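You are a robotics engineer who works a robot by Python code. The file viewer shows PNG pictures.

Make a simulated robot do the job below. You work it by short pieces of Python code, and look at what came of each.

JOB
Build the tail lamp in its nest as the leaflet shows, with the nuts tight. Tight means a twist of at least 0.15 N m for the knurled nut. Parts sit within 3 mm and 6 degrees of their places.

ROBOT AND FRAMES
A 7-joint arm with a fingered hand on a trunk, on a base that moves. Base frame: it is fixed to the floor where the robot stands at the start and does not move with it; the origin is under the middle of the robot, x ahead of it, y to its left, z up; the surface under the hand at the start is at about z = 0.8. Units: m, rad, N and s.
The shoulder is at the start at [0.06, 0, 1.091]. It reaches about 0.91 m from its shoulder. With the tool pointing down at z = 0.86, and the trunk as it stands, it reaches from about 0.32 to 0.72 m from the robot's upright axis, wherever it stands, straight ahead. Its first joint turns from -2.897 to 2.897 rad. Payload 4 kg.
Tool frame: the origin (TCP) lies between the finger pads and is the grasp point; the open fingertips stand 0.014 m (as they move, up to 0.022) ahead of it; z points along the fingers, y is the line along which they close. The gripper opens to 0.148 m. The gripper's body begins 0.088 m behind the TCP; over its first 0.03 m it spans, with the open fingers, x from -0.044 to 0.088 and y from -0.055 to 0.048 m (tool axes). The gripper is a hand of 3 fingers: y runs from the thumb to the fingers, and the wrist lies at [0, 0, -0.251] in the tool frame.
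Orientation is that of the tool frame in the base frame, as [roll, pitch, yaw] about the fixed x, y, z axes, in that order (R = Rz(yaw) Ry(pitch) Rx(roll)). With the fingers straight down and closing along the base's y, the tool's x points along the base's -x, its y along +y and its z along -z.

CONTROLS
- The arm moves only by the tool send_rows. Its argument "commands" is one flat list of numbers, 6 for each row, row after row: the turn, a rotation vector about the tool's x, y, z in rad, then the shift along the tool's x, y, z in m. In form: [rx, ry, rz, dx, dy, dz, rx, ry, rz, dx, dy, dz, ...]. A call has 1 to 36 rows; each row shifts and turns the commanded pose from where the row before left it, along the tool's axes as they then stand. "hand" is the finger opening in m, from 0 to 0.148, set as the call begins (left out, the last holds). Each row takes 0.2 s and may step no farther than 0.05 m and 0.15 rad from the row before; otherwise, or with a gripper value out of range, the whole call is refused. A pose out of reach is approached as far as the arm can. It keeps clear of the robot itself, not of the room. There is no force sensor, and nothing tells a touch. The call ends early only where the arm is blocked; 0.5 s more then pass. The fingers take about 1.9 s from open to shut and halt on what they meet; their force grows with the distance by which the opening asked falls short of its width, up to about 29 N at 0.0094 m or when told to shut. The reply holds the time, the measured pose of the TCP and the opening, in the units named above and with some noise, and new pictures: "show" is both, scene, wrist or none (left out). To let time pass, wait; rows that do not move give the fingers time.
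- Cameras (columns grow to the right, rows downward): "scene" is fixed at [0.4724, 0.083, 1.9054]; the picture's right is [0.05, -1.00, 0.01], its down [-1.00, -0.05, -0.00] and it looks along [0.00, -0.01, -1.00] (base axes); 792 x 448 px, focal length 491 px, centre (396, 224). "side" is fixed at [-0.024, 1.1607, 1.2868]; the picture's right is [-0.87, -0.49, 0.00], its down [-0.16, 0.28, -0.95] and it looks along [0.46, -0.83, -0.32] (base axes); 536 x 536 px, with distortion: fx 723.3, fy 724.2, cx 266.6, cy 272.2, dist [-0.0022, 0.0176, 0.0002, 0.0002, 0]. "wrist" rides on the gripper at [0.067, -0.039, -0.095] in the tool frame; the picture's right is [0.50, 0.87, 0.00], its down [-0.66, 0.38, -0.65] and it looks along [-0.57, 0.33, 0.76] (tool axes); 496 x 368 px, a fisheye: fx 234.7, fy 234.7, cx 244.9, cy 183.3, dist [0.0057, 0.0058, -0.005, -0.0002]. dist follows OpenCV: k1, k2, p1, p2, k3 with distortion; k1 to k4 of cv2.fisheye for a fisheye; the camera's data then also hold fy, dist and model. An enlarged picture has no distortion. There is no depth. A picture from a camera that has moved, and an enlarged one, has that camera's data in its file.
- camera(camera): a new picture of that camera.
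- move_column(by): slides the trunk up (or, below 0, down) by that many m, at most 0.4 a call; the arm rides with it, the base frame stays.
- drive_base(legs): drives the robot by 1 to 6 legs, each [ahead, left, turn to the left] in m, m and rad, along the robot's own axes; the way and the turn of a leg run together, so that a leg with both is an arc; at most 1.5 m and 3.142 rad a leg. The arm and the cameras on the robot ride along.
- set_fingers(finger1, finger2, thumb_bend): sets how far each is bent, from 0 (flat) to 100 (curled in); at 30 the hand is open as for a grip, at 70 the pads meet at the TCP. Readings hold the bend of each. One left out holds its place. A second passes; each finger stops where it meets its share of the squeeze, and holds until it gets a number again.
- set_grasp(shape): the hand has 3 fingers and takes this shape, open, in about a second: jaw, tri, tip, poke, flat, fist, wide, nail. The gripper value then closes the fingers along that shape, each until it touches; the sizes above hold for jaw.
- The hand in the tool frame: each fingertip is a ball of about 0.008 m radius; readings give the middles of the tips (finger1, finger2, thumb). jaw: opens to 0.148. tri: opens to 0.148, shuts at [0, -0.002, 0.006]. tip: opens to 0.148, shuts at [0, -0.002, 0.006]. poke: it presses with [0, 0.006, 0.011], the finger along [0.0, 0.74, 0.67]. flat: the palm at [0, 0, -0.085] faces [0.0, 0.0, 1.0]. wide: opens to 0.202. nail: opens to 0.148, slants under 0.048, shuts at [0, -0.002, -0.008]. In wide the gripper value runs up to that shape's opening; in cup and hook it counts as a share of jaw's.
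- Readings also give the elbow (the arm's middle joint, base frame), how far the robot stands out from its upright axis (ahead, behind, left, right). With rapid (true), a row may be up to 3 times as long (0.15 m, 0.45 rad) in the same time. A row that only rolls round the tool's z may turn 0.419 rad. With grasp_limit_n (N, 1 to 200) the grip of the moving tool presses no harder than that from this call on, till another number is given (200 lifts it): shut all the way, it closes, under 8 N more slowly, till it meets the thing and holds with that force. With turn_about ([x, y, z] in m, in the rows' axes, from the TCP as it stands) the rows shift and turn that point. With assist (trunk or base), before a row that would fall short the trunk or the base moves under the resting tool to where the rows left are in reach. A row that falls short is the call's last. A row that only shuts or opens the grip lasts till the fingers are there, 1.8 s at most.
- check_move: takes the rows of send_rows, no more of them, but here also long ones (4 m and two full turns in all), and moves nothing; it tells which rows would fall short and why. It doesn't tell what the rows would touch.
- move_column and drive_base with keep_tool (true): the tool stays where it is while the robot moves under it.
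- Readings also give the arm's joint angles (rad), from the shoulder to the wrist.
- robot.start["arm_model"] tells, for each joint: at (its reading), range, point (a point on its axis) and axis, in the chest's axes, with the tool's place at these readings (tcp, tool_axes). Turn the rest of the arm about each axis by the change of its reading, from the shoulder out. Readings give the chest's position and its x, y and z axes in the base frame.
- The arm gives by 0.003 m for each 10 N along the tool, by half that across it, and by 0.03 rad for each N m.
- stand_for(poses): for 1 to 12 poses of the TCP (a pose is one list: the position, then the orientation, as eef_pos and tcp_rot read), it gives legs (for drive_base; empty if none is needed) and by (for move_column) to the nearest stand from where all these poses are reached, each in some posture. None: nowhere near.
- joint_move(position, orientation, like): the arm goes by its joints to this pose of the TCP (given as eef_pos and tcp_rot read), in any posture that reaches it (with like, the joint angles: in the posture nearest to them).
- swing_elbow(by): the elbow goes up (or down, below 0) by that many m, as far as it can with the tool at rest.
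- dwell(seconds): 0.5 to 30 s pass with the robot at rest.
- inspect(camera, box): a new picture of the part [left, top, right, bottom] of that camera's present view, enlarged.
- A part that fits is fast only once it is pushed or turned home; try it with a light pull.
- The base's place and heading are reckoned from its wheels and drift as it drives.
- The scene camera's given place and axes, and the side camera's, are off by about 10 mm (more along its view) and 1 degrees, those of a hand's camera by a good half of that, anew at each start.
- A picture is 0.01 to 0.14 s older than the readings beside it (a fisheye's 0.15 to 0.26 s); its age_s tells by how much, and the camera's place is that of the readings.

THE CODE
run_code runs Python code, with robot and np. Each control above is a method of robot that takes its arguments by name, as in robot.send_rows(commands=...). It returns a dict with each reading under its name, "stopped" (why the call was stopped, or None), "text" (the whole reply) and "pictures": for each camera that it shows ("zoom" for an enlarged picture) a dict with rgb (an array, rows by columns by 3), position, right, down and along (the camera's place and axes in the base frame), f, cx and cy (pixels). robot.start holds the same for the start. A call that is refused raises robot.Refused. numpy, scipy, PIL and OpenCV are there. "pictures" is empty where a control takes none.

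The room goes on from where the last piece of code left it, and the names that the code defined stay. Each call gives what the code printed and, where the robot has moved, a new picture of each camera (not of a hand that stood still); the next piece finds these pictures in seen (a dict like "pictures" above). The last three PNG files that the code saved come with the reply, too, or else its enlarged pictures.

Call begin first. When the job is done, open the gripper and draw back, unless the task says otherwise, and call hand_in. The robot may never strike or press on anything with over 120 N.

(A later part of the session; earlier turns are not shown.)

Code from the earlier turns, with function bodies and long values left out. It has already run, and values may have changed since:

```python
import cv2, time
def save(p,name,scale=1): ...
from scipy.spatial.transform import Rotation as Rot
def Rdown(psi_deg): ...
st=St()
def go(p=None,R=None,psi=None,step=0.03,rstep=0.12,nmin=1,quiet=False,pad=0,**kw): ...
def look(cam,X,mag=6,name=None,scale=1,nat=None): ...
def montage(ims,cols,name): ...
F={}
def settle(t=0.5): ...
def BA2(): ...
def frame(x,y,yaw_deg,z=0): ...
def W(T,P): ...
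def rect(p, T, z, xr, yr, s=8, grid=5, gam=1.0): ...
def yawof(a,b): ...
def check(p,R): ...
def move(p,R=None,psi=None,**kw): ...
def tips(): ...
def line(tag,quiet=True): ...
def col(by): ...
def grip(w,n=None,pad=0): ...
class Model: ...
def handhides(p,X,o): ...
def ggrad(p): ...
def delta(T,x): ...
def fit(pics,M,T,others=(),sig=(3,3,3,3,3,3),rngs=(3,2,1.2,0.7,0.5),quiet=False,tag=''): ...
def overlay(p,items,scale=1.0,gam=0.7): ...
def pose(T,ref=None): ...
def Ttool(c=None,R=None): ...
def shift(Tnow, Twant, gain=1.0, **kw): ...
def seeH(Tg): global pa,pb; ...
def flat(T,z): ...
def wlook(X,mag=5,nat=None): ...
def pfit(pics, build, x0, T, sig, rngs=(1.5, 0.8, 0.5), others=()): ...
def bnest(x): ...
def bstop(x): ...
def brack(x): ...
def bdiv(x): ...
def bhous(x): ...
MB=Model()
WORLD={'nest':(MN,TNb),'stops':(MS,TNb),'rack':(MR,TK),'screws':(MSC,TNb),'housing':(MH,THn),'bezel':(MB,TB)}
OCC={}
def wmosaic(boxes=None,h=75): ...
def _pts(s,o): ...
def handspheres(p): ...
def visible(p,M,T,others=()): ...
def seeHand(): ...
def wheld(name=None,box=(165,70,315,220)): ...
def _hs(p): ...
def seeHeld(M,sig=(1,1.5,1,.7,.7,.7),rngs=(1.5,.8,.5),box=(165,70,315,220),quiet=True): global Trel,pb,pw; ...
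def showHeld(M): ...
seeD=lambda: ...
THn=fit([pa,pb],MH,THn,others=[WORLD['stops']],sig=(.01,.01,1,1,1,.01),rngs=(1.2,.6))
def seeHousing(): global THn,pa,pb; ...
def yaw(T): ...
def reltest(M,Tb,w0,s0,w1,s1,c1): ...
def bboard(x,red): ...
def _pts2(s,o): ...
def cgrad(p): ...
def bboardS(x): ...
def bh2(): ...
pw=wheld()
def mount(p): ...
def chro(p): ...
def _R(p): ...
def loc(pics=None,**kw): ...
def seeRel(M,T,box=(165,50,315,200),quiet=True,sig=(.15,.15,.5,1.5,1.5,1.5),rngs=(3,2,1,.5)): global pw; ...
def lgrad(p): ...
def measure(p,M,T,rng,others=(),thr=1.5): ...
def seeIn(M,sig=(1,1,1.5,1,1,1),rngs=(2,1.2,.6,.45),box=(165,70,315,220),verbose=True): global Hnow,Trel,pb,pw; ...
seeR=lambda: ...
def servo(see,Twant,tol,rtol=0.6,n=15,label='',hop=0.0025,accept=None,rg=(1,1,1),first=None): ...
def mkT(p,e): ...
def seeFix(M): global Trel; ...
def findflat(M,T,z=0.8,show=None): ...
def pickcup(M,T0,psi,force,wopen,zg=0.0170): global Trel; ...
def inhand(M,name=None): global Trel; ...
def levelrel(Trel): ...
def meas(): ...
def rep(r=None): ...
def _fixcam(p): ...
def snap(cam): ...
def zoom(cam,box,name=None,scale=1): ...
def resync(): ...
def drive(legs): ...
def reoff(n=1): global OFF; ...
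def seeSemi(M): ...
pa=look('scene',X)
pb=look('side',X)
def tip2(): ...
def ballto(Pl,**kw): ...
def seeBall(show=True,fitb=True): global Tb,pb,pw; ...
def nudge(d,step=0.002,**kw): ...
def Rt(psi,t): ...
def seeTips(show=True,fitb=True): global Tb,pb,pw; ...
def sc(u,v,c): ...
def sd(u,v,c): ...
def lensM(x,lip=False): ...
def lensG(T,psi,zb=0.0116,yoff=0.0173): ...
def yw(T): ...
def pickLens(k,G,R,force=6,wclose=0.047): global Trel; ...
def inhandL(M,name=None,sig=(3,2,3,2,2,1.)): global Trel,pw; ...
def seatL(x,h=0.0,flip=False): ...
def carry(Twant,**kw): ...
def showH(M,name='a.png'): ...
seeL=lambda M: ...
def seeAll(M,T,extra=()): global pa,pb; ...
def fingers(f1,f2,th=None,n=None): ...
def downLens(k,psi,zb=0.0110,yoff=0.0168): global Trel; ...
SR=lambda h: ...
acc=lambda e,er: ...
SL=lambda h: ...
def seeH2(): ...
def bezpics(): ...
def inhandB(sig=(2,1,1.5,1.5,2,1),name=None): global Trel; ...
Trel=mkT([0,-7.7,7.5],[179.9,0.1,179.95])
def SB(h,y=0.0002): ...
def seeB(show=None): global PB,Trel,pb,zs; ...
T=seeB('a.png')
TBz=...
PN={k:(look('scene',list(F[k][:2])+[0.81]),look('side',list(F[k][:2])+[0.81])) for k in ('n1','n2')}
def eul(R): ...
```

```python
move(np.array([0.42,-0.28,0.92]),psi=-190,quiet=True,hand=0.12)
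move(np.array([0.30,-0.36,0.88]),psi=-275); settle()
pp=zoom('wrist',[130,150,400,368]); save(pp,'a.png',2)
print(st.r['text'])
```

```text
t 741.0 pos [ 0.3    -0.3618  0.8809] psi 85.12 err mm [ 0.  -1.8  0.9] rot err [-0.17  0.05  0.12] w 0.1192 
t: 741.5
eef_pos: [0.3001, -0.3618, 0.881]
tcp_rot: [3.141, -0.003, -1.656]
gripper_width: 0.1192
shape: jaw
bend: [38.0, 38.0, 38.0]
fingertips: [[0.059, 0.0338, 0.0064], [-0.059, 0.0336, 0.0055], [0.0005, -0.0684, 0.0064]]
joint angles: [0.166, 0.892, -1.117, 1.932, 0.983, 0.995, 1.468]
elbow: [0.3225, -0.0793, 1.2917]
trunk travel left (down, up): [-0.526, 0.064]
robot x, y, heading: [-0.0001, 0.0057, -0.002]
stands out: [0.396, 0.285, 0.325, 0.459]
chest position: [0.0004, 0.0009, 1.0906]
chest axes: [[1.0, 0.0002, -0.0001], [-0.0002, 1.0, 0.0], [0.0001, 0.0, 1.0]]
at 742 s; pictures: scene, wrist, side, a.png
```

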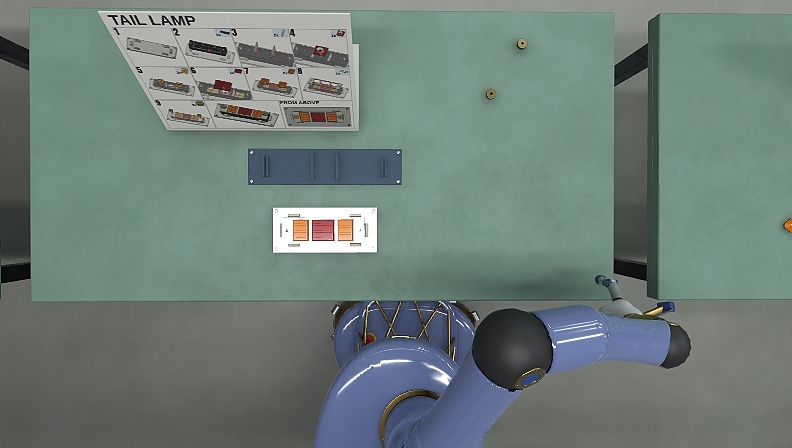

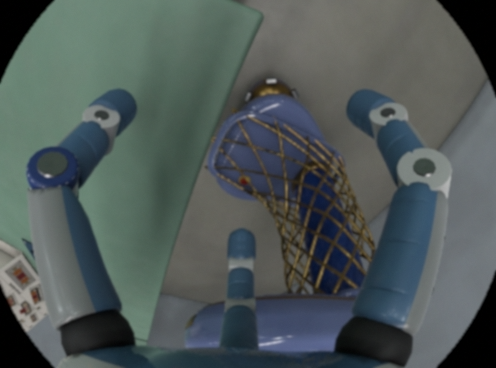

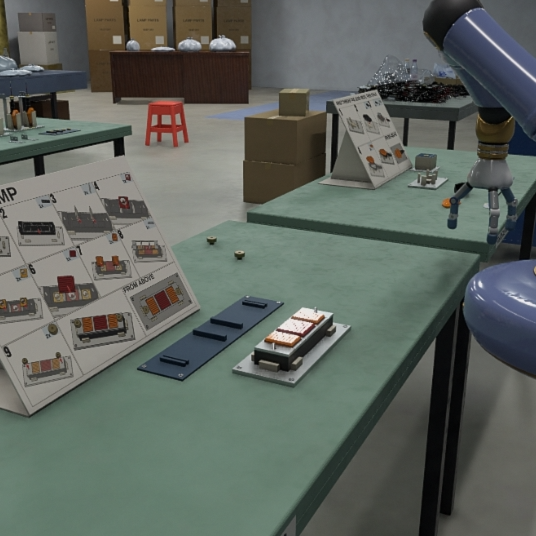

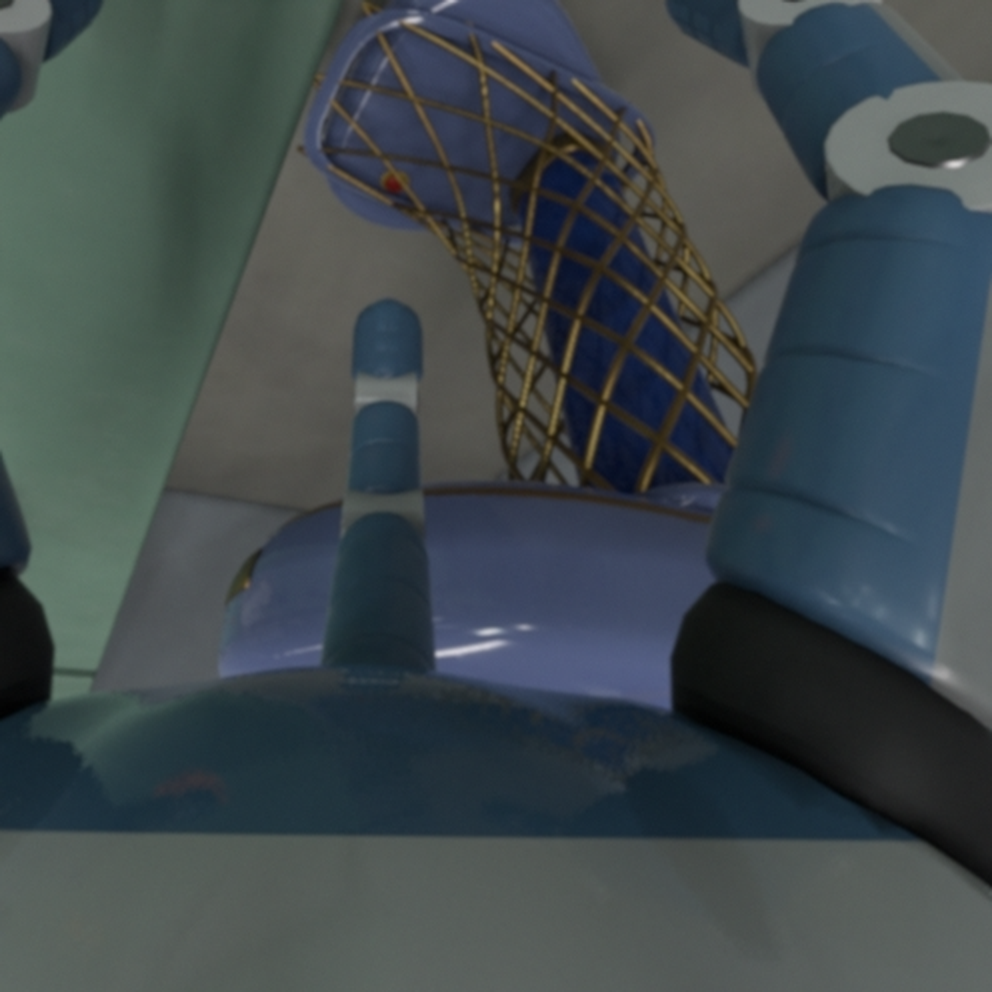

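```python
Tp=np.eye(4); Tp[:3,:3]=np.array([[1,0,0],[0,0,1],[0,-1,0]]).T; Tp[:3,3]=[0,0.0,0]
im=rect(pp,Tp,0,(-200,350),(250,950),1.4,grid=50,gam=0.6)
ps=zoom('side',[400,220,536,400])
Tp2=Tp.copy(); Tp2[1,3]=0.04
im2=rect(ps,Tp2,0,(100,350),(700,950),3.92,grid=10,gam=0.6)
save(np.hstack([im[:980],im2[:980]]),'a.png')
```

```text
at 742 s; pictures: a.png
```

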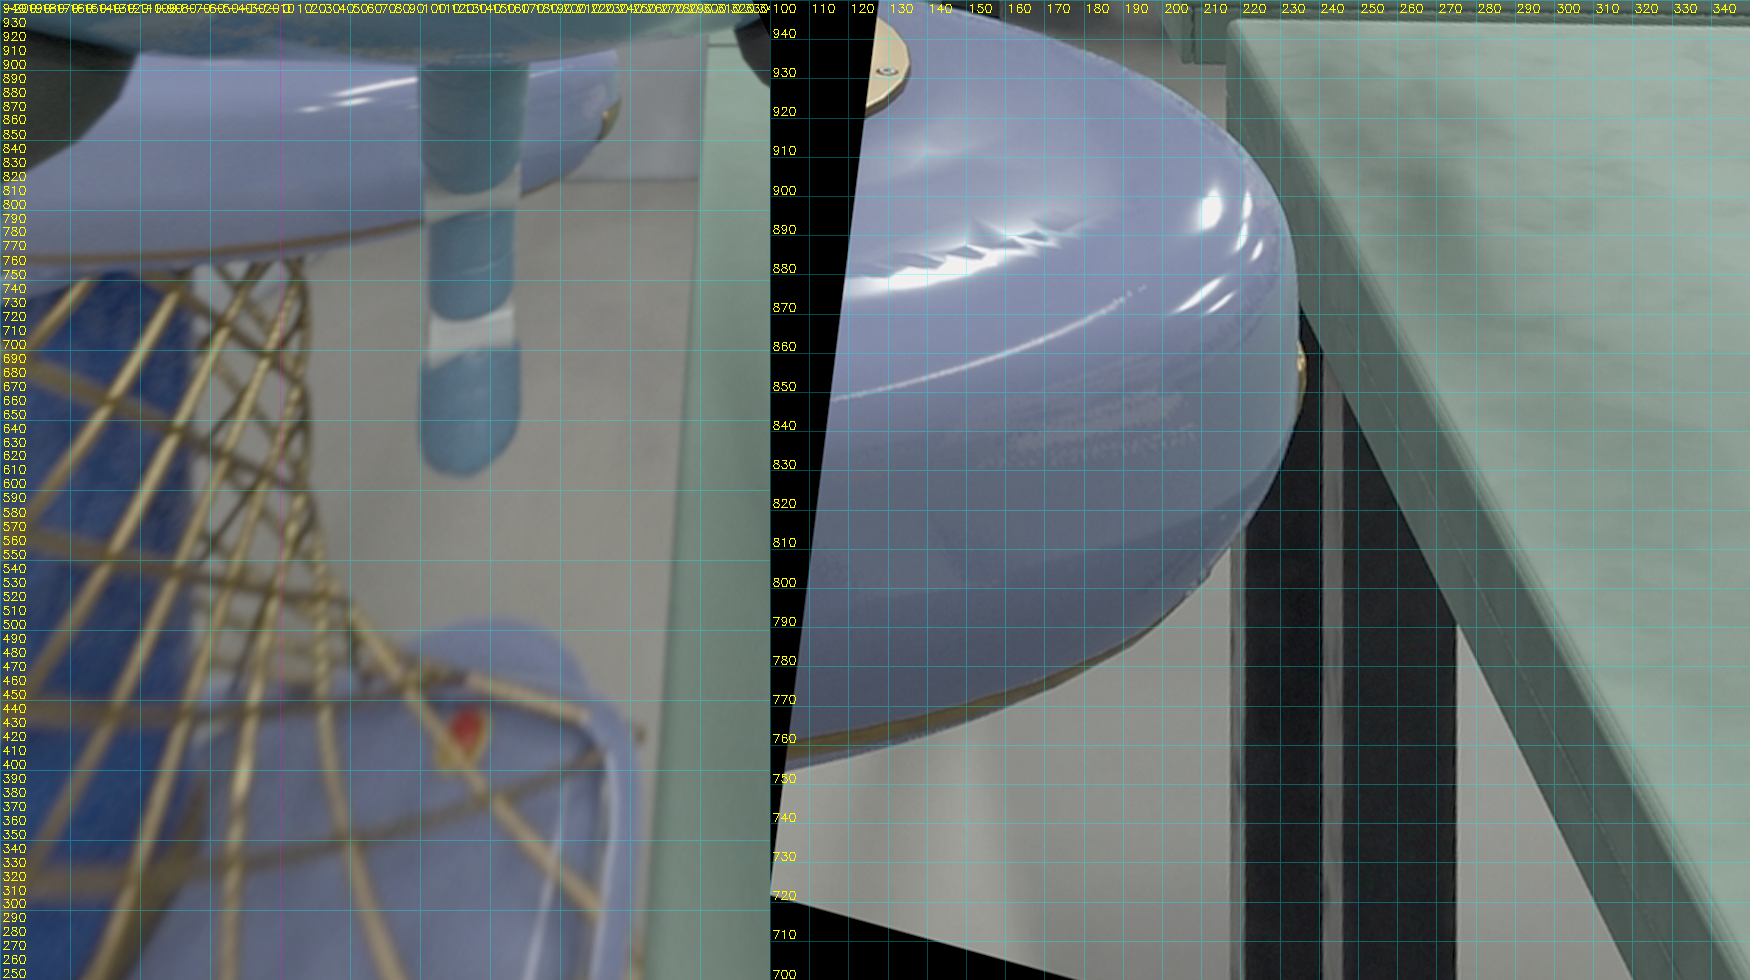

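```python
def roll_to(psi,p=None,**kw):
    cur=st.psi
    n=int(np.ceil(abs(psi-cur)/80))
    p0=st.p.copy(); p=p0 if p is None else np.array(p)
    for i in range(1,n+1): move(p0+(p-p0)*i/n,psi=cur+(psi-cur)*i/n,quiet=True,**kw)
    st.psi=psi
st.psi=-275
roll_to(-25,[0.24,-0.38,0.90],rstep=0.14)
move(np.array([0.17,-0.40,0.86])); settle(); print(st.r['joint angles'])
save(robot.camera(camera='wrist')['pictures']['wrist']['rgb'],'a.png',2.5)
```

```text
t 750.6 pos [ 0.1676 -0.4001  0.8572] psi -25.07 err mm [-2.4 -0.1 -2.8] rot err [-0.03  0.14 -0.07] w 0.1192 
[1.159, 0.557, -0.171, 2.011, 0.155, 0.586, -2.567]
at 751 s; pictures: scene, wrist, side, a.png
```

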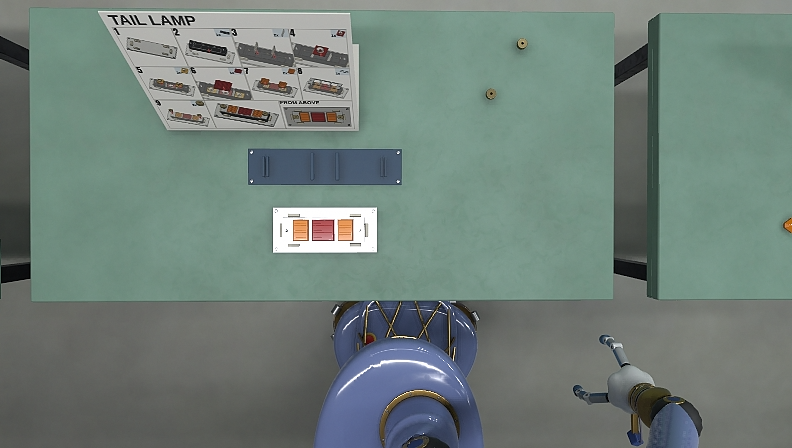

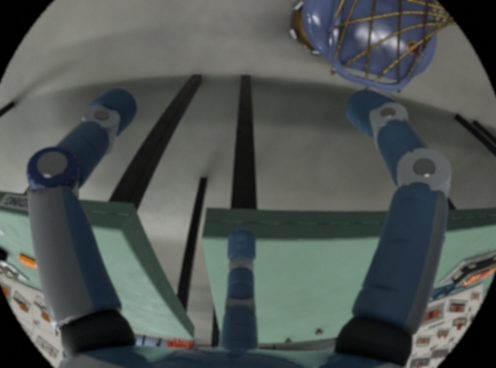

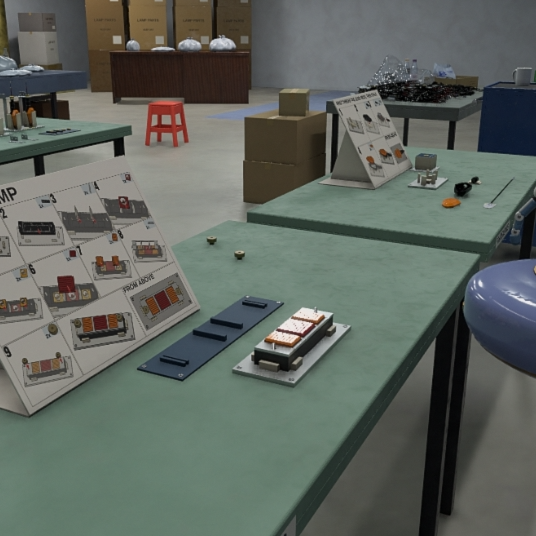

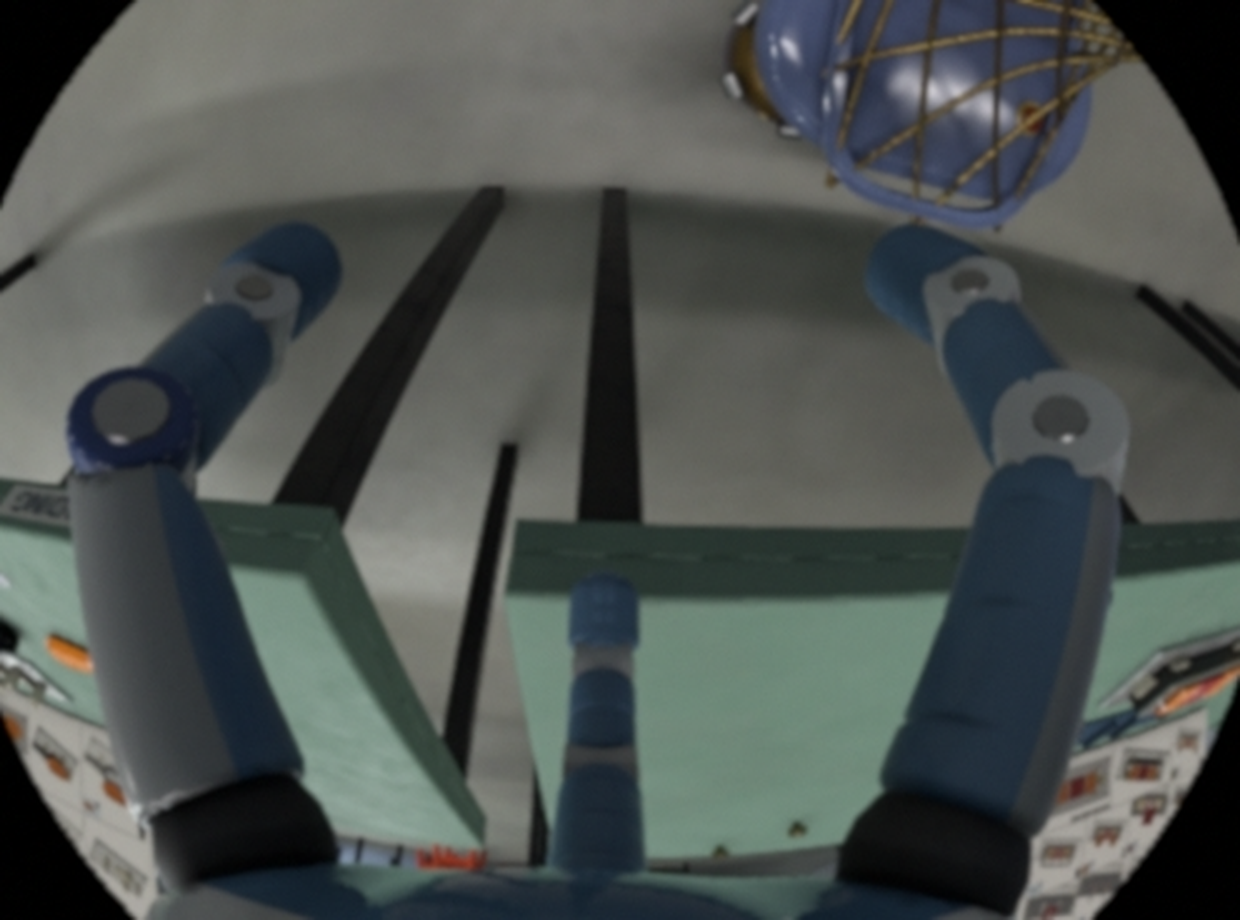

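```python
move(np.array([0.25,-0.38,0.93]),psi=-60,quiet=True,hand=0.045)
move(np.array([0.42,-0.28,0.93]),psi=-90,quiet=True); move(np.array([0.52,-0.12,0.93]),quiet=True); st.psi=-90
col(0.055)
t0=st.r['t']; drive([[0.10,-0.03,0]]); print(st.r['t']-t0, st.r['trunk travel left (down, up)'])
ps=zoom('side',[330,200,536,406]); save(ps,'a.png',1.8)
```

```text
None [0.1006, -0.0304, 0.003] [0.0998, -0.029, 1.1472] [0.6209, -0.1527, 0.9833]
2.300000000000068 [-0.581, 0.009]
at 760 s; pictures: scene, wrist, side, a.png
```

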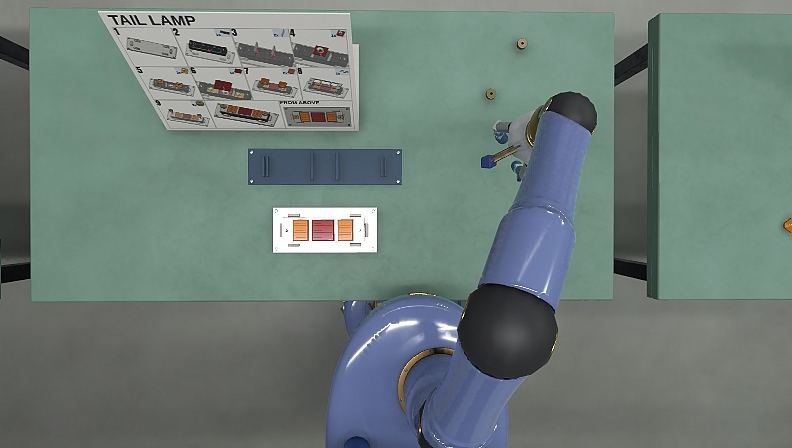

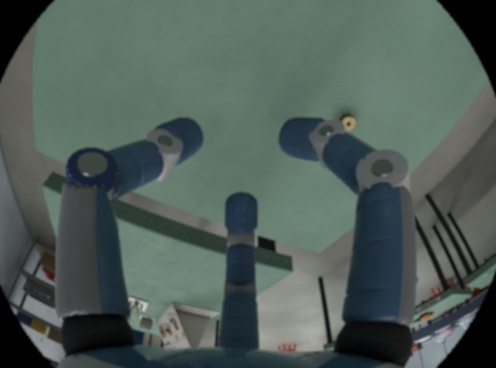

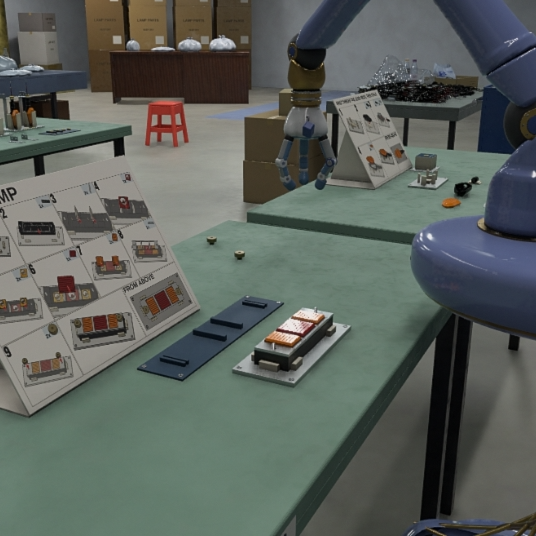

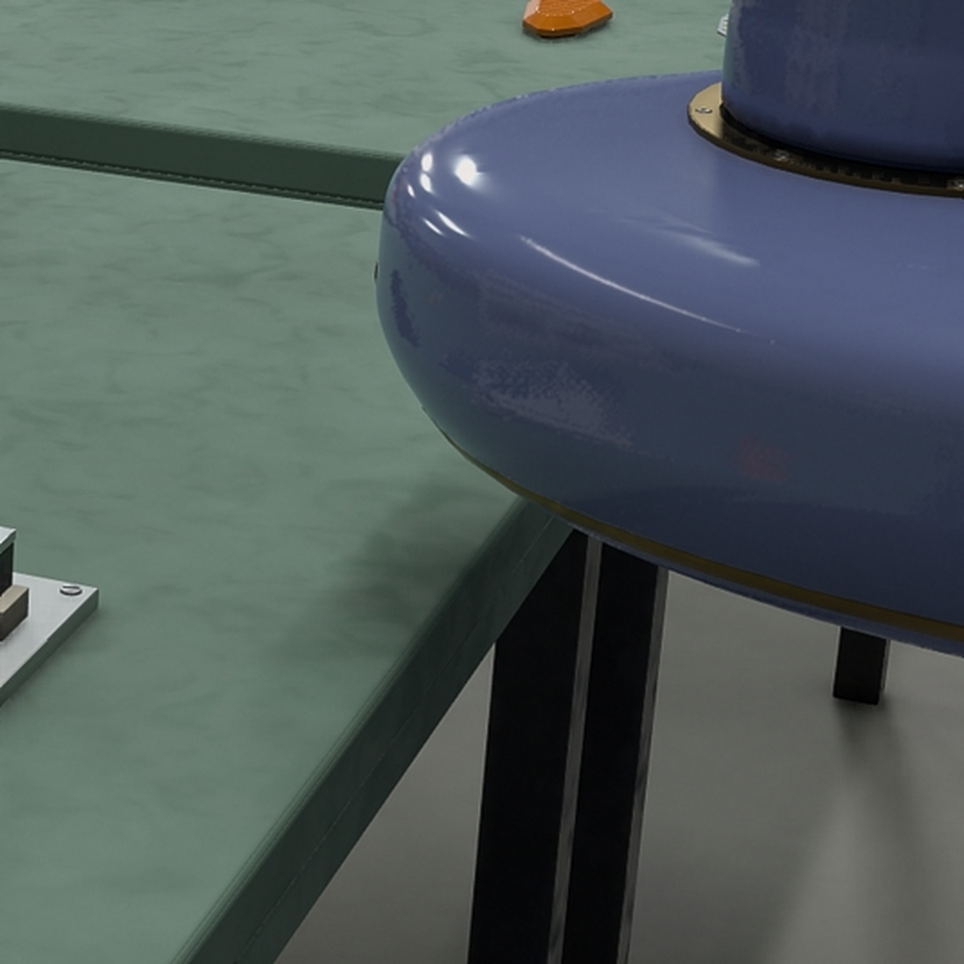

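```python
for dx in (0.06,0.07,0.08,0.09,0.10):
    print(dx,end=' '); s=check(np.array([F['n1'][0]-dx,F['n1'][1],0.818]),Rdown(-90)); print(str(s)[:160].replace('\n',' | '))
```

```text
0.06 would fall short: row 1 (row 1: the arm is stretched; short by 0.021 m and 0.0 rad; no clear posture reaches the last pose from here; it does with the base 0.1 
0.07 would fall short: row 1 (row 1: the arm is stretched; short by 0.01 m and 0.0 rad; no clear posture reaches the last pose from here; it does with the base 0.1 m
0.08 every row is in reach | fingertips at the last pose, as now bent (base frame): [[0.813, -0.169, 0.813], [0.813, -0.222, 0.813], [0.767, -0.195, 0.813]]
0.09 every row is in reach | fingertips at the last pose, as now bent (base frame): [[0.803, -0.169, 0.813], [0.803, -0.222, 0.813], [0.757, -0.195, 0.813]]
0.1 every row is in reach | fingertips at the last pose, as now bent (base frame): [[0.793, -0.169, 0.813], [0.793, -0.222, 0.813], [0.747, -0.195, 0.813]]
at 760 s; pictures: scene, wrist, side
```

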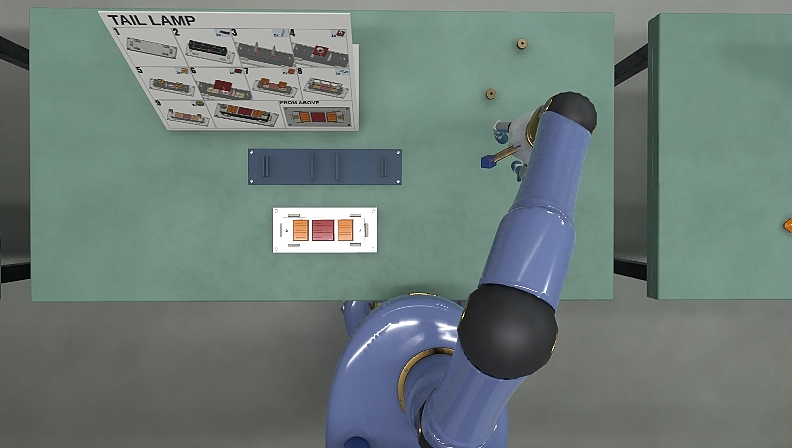

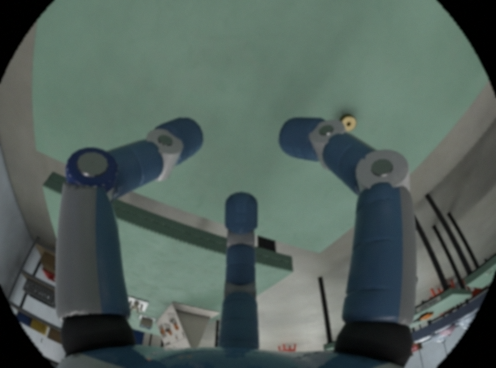

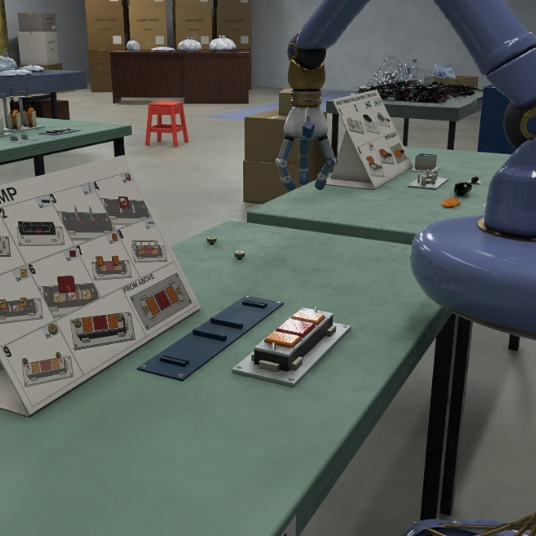

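```python
for i in range(2):
    t0=st.r['t']; r=drive([[0.05,0,0]]); print(st.r['t']-t0, st.r['trunk travel left (down, up)'])
    assert not r['stopped']
def nutM(x):
    rt,zt,rh,rc,zc,rb=x; M=Model()
    M.circle(0,0,zt,rt,n=36); M.circle(0,0,zt,rb,n=16); M.circle(0,0,zc,rh,n=36,top=False); M.circle(0,0,0.0,rc,n=20,top=False)
    M.rod(0,0,zc,zt-0.0,rh); M.rod(0,0,0,zc,rc); return M
xn=np.array([10.7,16.0,11.2,5.4,7.0,2.95])
TN={k:frame(F[k][0],F[k][1],0,0.8) for k in PN}
for it in range(2):
    for k in PN: TN[k]=fit(PN[k],nutM(xn),TN[k],sig=(.01,.01,.01,1,1,.01),rngs=(1.5,1,.5),tag=k)
    xn=pfit(PN['n2'],nutM,xn,TN['n2'],[.3]*6,rngs=(.8,.5))
MNU=nutM(xn)
montage([overlay(PN[k][0],[(MNU,TN[k])],4)[656:1136,1344:1824] for k in PN]+[overlay(PN[k][1],[(MNU,TN[k])],4)[832:1312,832:1312] for k in PN],4,'a.png')
```

```text
None [0.1481, -0.0299, -0.004] [0.1503, -0.029, 1.1452] [0.6712, -0.1514, 0.9829]
1.7999999999999545 [-0.581, 0.009]
None [0.1993, -0.0284, -0.001] [0.2016, -0.0288, 1.1461] [0.7227, -0.1517, 0.9845]
1.8999999999999773 [-0.581, 0.009]
n1 fit n 188 med 0.15 d deg [ 0. -0. -0.] mm [-0.06  0.07 -0.  ] sd [0.01 0.01 0.01] [0.05 0.05 0.01]
n2 fit n 187 med 0.11 d deg [ 0. -0.  0.] mm [ 0.01  0.07 -0.  ] sd [0.01 0.01 0.01] [0.04 0.05 0.01]
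sizes [10.6  15.85 11.15  5.16  7.18  2.94] med 0.083 153
n1 fit n 184 med 0.12 d deg [-0. -0. -0.] mm [-0.02 -0.01 -0.  ] sd [0.01 0.01 0.01] [0.05 0.05 0.01]
n2 fit n 183 med 0.09 d deg [-0.  0. -0.] mm [-0.02 -0.05 -0.  ] sd [0.01 0.01 0.01] [0.04 0.05 0.01]
sizes [10.6  15.83 11.16  5.08  7.18  2.94] med 0.07 153
at 764 s; pictures: scene, wrist, side, a.png
```

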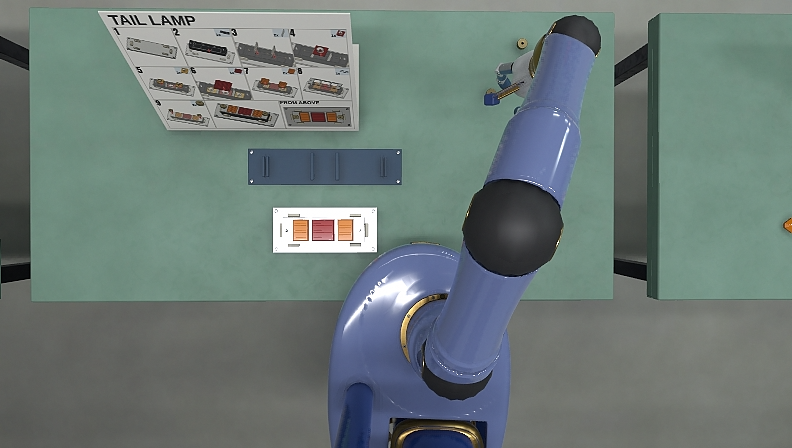

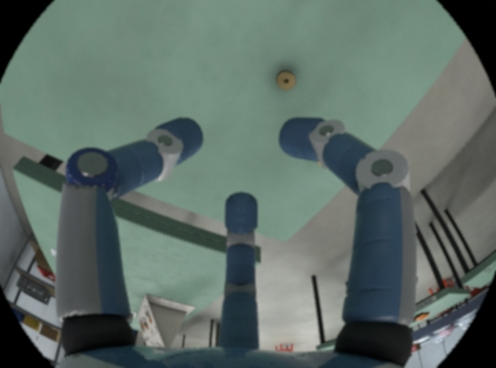

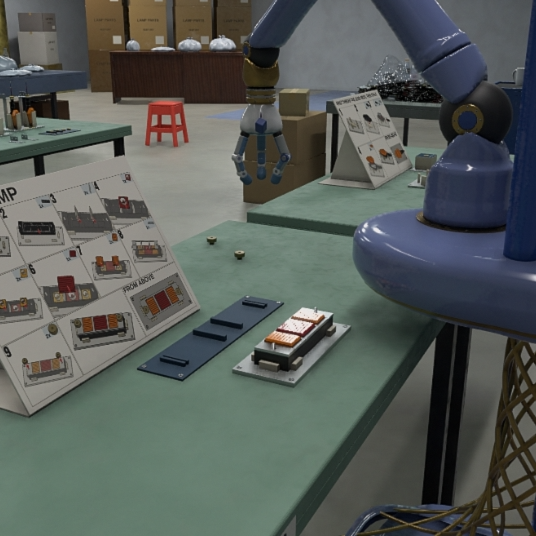

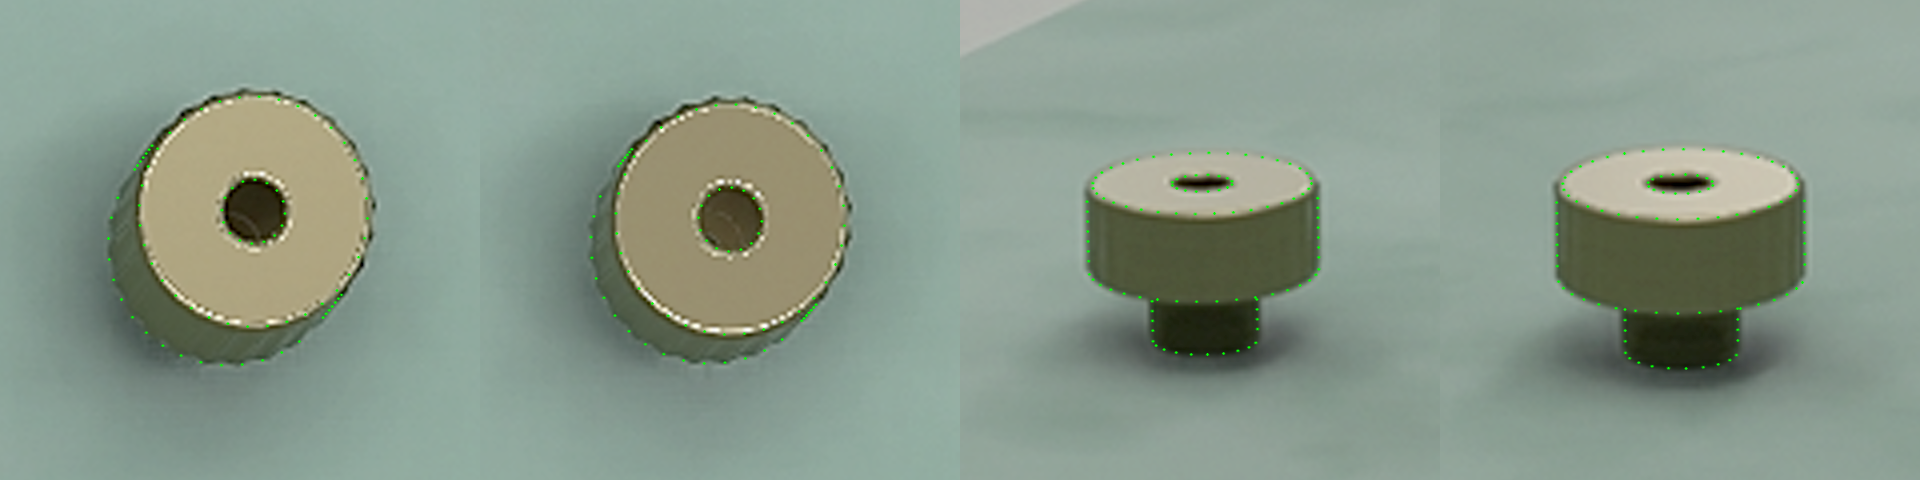

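```python
BOXN=(185,95,305,215)
def chest(): return st.r['chest position'][2]
def relN(k,sz=1.0,rngs=(3,2,1,.6,.45),sxy=2):
    return seeRel(MNU,TN[k],box=BOXN,sig=(.1,.1,.01,sxy,sxy,sz),rngs=rngs)
GN=lambda k: W(TN[k],[0,0,0.0175])
move(np.array([0.80,-0.17,0.90]),psi=-90,quiet=True,hand=0.034); print(chest())
move(GN('n1')+[0,0,0.06],step=0.02,quiet=True); print(chest())
move(GN('n1')+[0,0,0.025],step=0.01,pad=2); settle(); print(chest(),st.r['joint angles'])
T=relN('n1',rngs=(6,4,2,1,.5),sxy=4); print((T[:3,3]-GN('n1'))*1000)
s=look('side',TN['n1'][:3,3]+[0,0,0.02])
save(np.hstack([overlay(pw,[(MNU,st.Ta)],1.6)[:790,:790],overlay(s,[(MNU,TN['n1'])],1.6)[34:824,34:824]]),'a.png')
```

```text
1.1462
1.1463
t 767.8 pos [ 0.8774 -0.1959  0.8412] psi -89.82 err mm [-1.8 -0.6 -1.3] rot err [-0.17  0.21  0.18] w 0.0335 
1.1463 [0.161, 1.306, -0.29, 0.742, 0.305, 1.126, -0.375]
[ 0.516  -1.5662 22.8171]
at 768 s; pictures: scene, wrist, side, a.png
```

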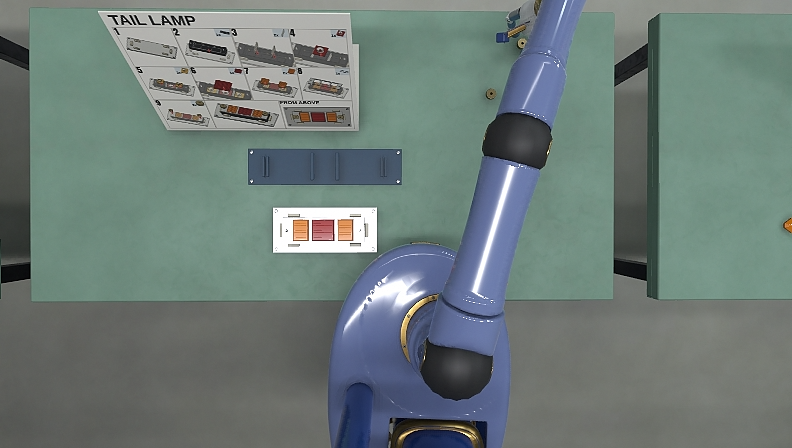

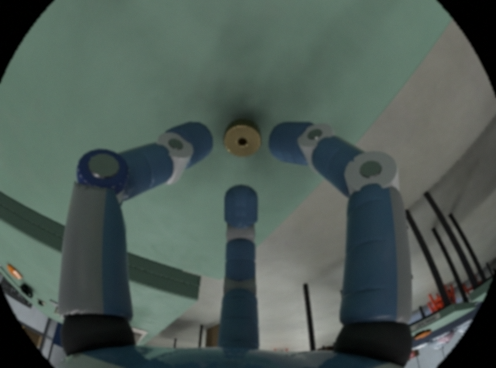

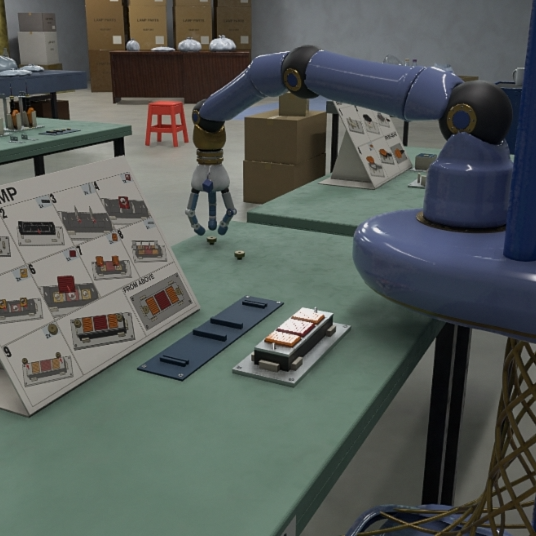

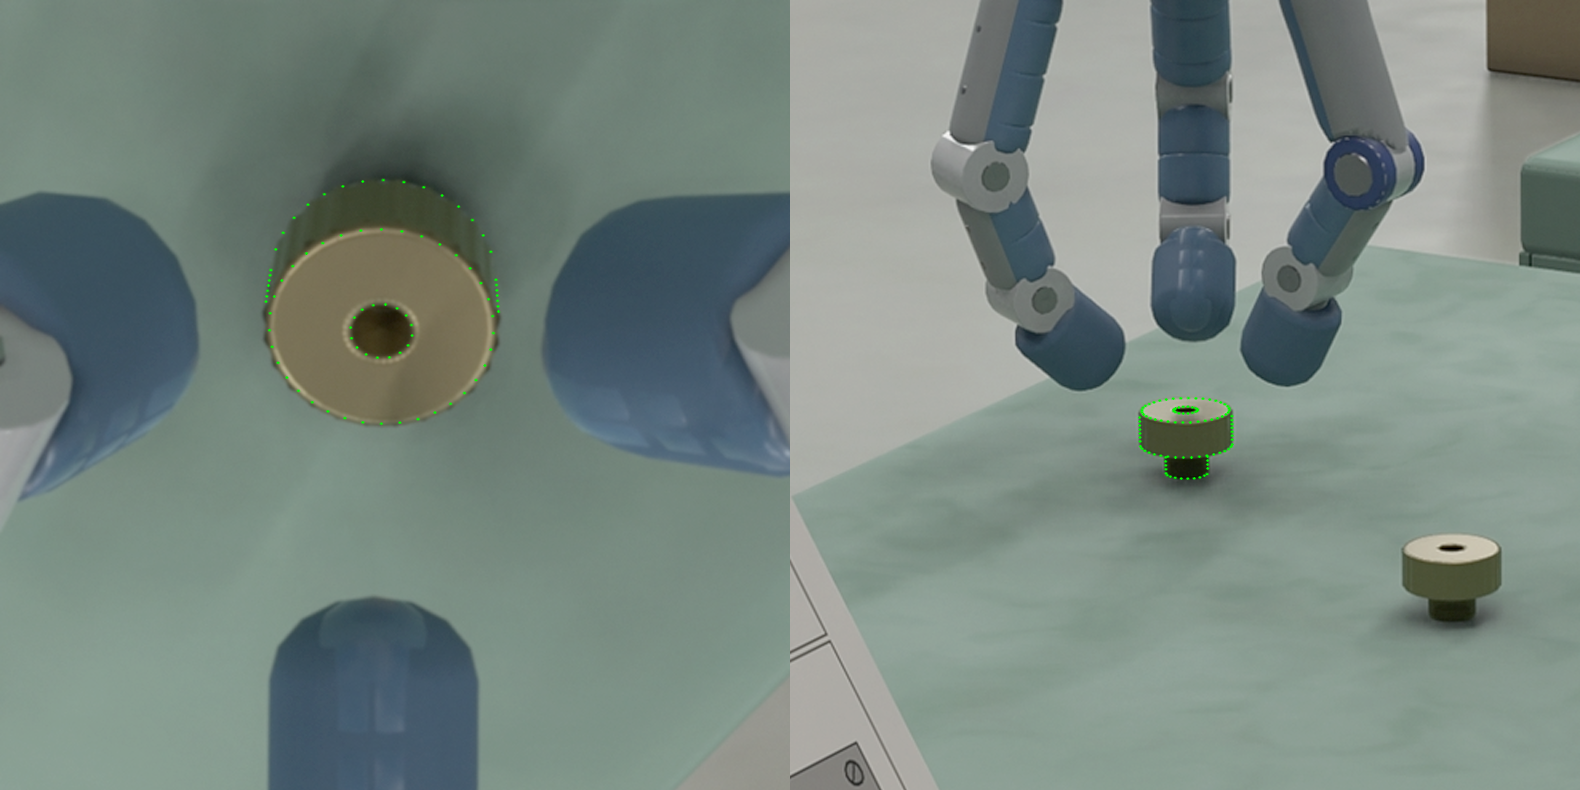

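```python
def pickN(k,T,force=4,tol=(0.5,0.5,0.9)):
    global Trel
    R=Rdown(st.psi); G=GN(k)
    shift(T,Ttool(G+[0,0,0.0003],R),step=0.004,pad=2)
    def see():
        settle(0.5); T=relN(k); print('   read z',st.r['eef_pos'][2],chest()); return T
    T,ok=servo(see,Ttool(G,R),tol,rtol=1.0,n=10,rg=(1,1,0))
    Trel=np.linalg.inv(T)@TN[k]; print('before',pose(Trel))
    grip(0.0,force); settle(1.0); print(st.r['gripper_width'],st.r['bend'],tips())
def inhandN(name=None,sig=(3,3,.01,1,1,.7)):
    global Trel,pw
    settle(0.5); pw=p=wheld(box=BOXN); Tt=Ttool(*p['tcp'])
    Tq=fit([p],MNU,Tt@Trel,sig=sig,rngs=(2,1.2,.6,.45),quiet=True); Trel=np.linalg.inv(Tt)@Tq
    a=Trel[:3,2]; print('in hand: base',(Trel[:3,3]*1000).round(2),'top',(W(Trel,[0,0,.01585])*1000).round(2),'tilt',np.degrees(a[:2]).round(1),tips())
    if name:
        s=look('side',W(Tq,[0,0,.008]))
        save(np.hstack([overlay(p,[(MNU,Tq)],1.6)[:790,:790],overlay(s,[(MNU,Tq)],3)[409:1199,409:1199]]),name)
pickN('n1',T)
go(st.p+[0,0,0.006],step=0.002,pad=1); inhandN('a.png')
```

```text
read z 0.8182 1.1463
 0 e mm [-0.33  0.29 -0.71] deg [-0.32  0.4  -0.12] OK
before mm [ 0.2  -0.39 18.21] deg [179.6   -0.32  90.13]
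grip t 771.9 w 0.0174 [65.0, 65.0, 66.0] [[14.9, 8.7, 6.1], [-15.9, 9.1, 5.4], [-0.5, -14.4, 6.4]]
0.0167 [65.0, 65.0, 66.0] [[14.9, 8.7, 6.1], [-15.9, 9.1, 5.4], [-0.5, -14.4, 6.4]]
t 774.1 pos [ 0.8768 -0.1947  0.8247] psi -89.87 err mm [-1.9 -1.  -1.3] rot err [0.17 0.06 0.21] w 0.0167 
in hand: base [-0.16  0.52 18.07] top [-0.68  1.19  2.25] tilt [-1.9  2.4] [[14.9, 8.7, 6.1], [-15.9, 9.1, 5.4], [-0.5, -14.4, 6.4]]
at 775 s; pictures: scene, wrist, side, a.png
```

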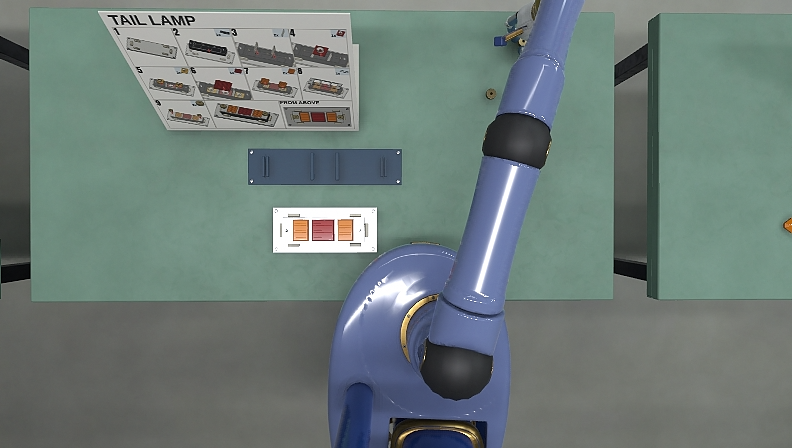

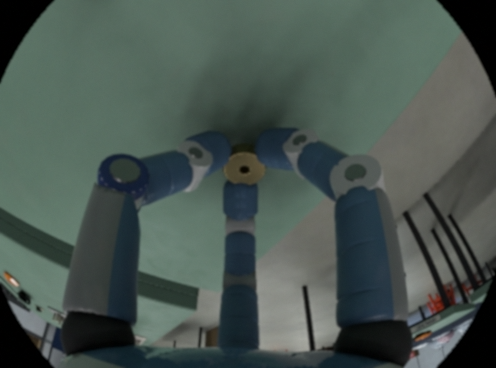

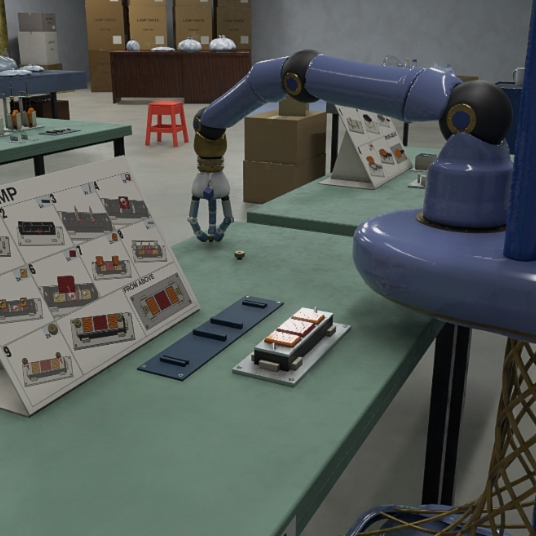

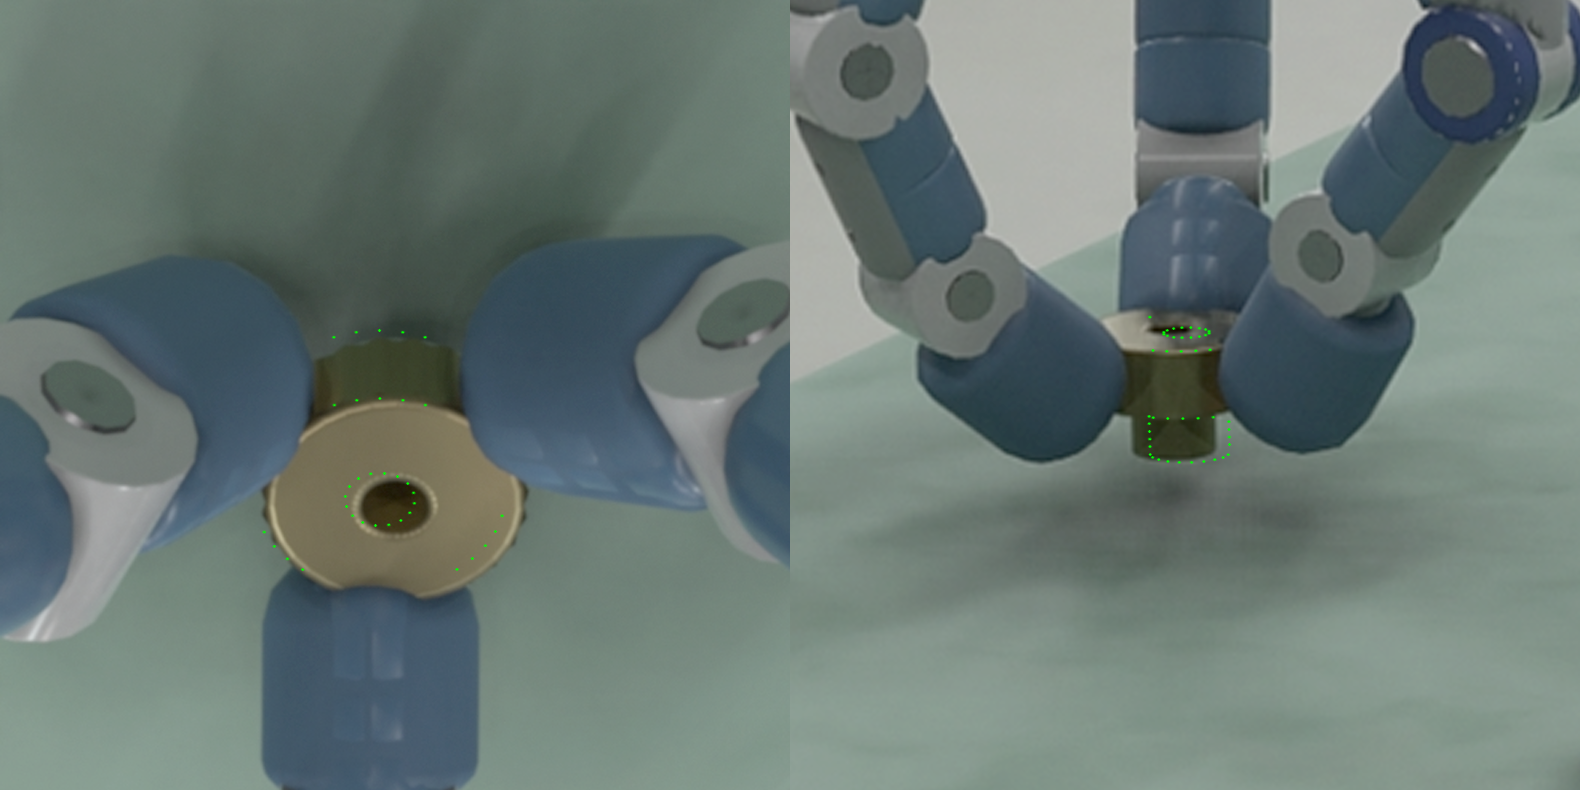

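```python
go(st.p+[0,0,0.035],step=0.01,quiet=True)
move(np.array([0.74,-0.06,0.865]),psi=-90,step=0.02,quiet=True)
drive([[-0.19,0.03,0]]); print(chest(),tips(),st.p)
move(np.array([0.50,0.06,0.885]),psi=-90,step=0.02,quiet=True)
Trel=mkT([0,2.0,18.2],[180,0,0])
D=reoff(); print(pose(D))
```

```text
None [0.0095, 0.0016, -0.001] [0.0098, 0.001, 1.1463] [0.5457, -0.033, 0.8649]
1.1449 [[15.4, 8.2, 6.3], [-15.7, 9.1, 5.8], [0.4, -14.0, 4.7]] [ 0.5475 -0.0338  0.8648]
loc n 313 med 0.11 [ 0.14 -0.13  0.11] [0.74 0.56 0.77]
hand offset [0.74 0.56 0.77]
mm [ 2.85  1.79 -0.5 ] deg [ 0.14 -0.13  0.11]
at 783 s; pictures: scene, wrist, side, 2514_zoom.png, 2515_zoom.png, 2516_zoom.png
```

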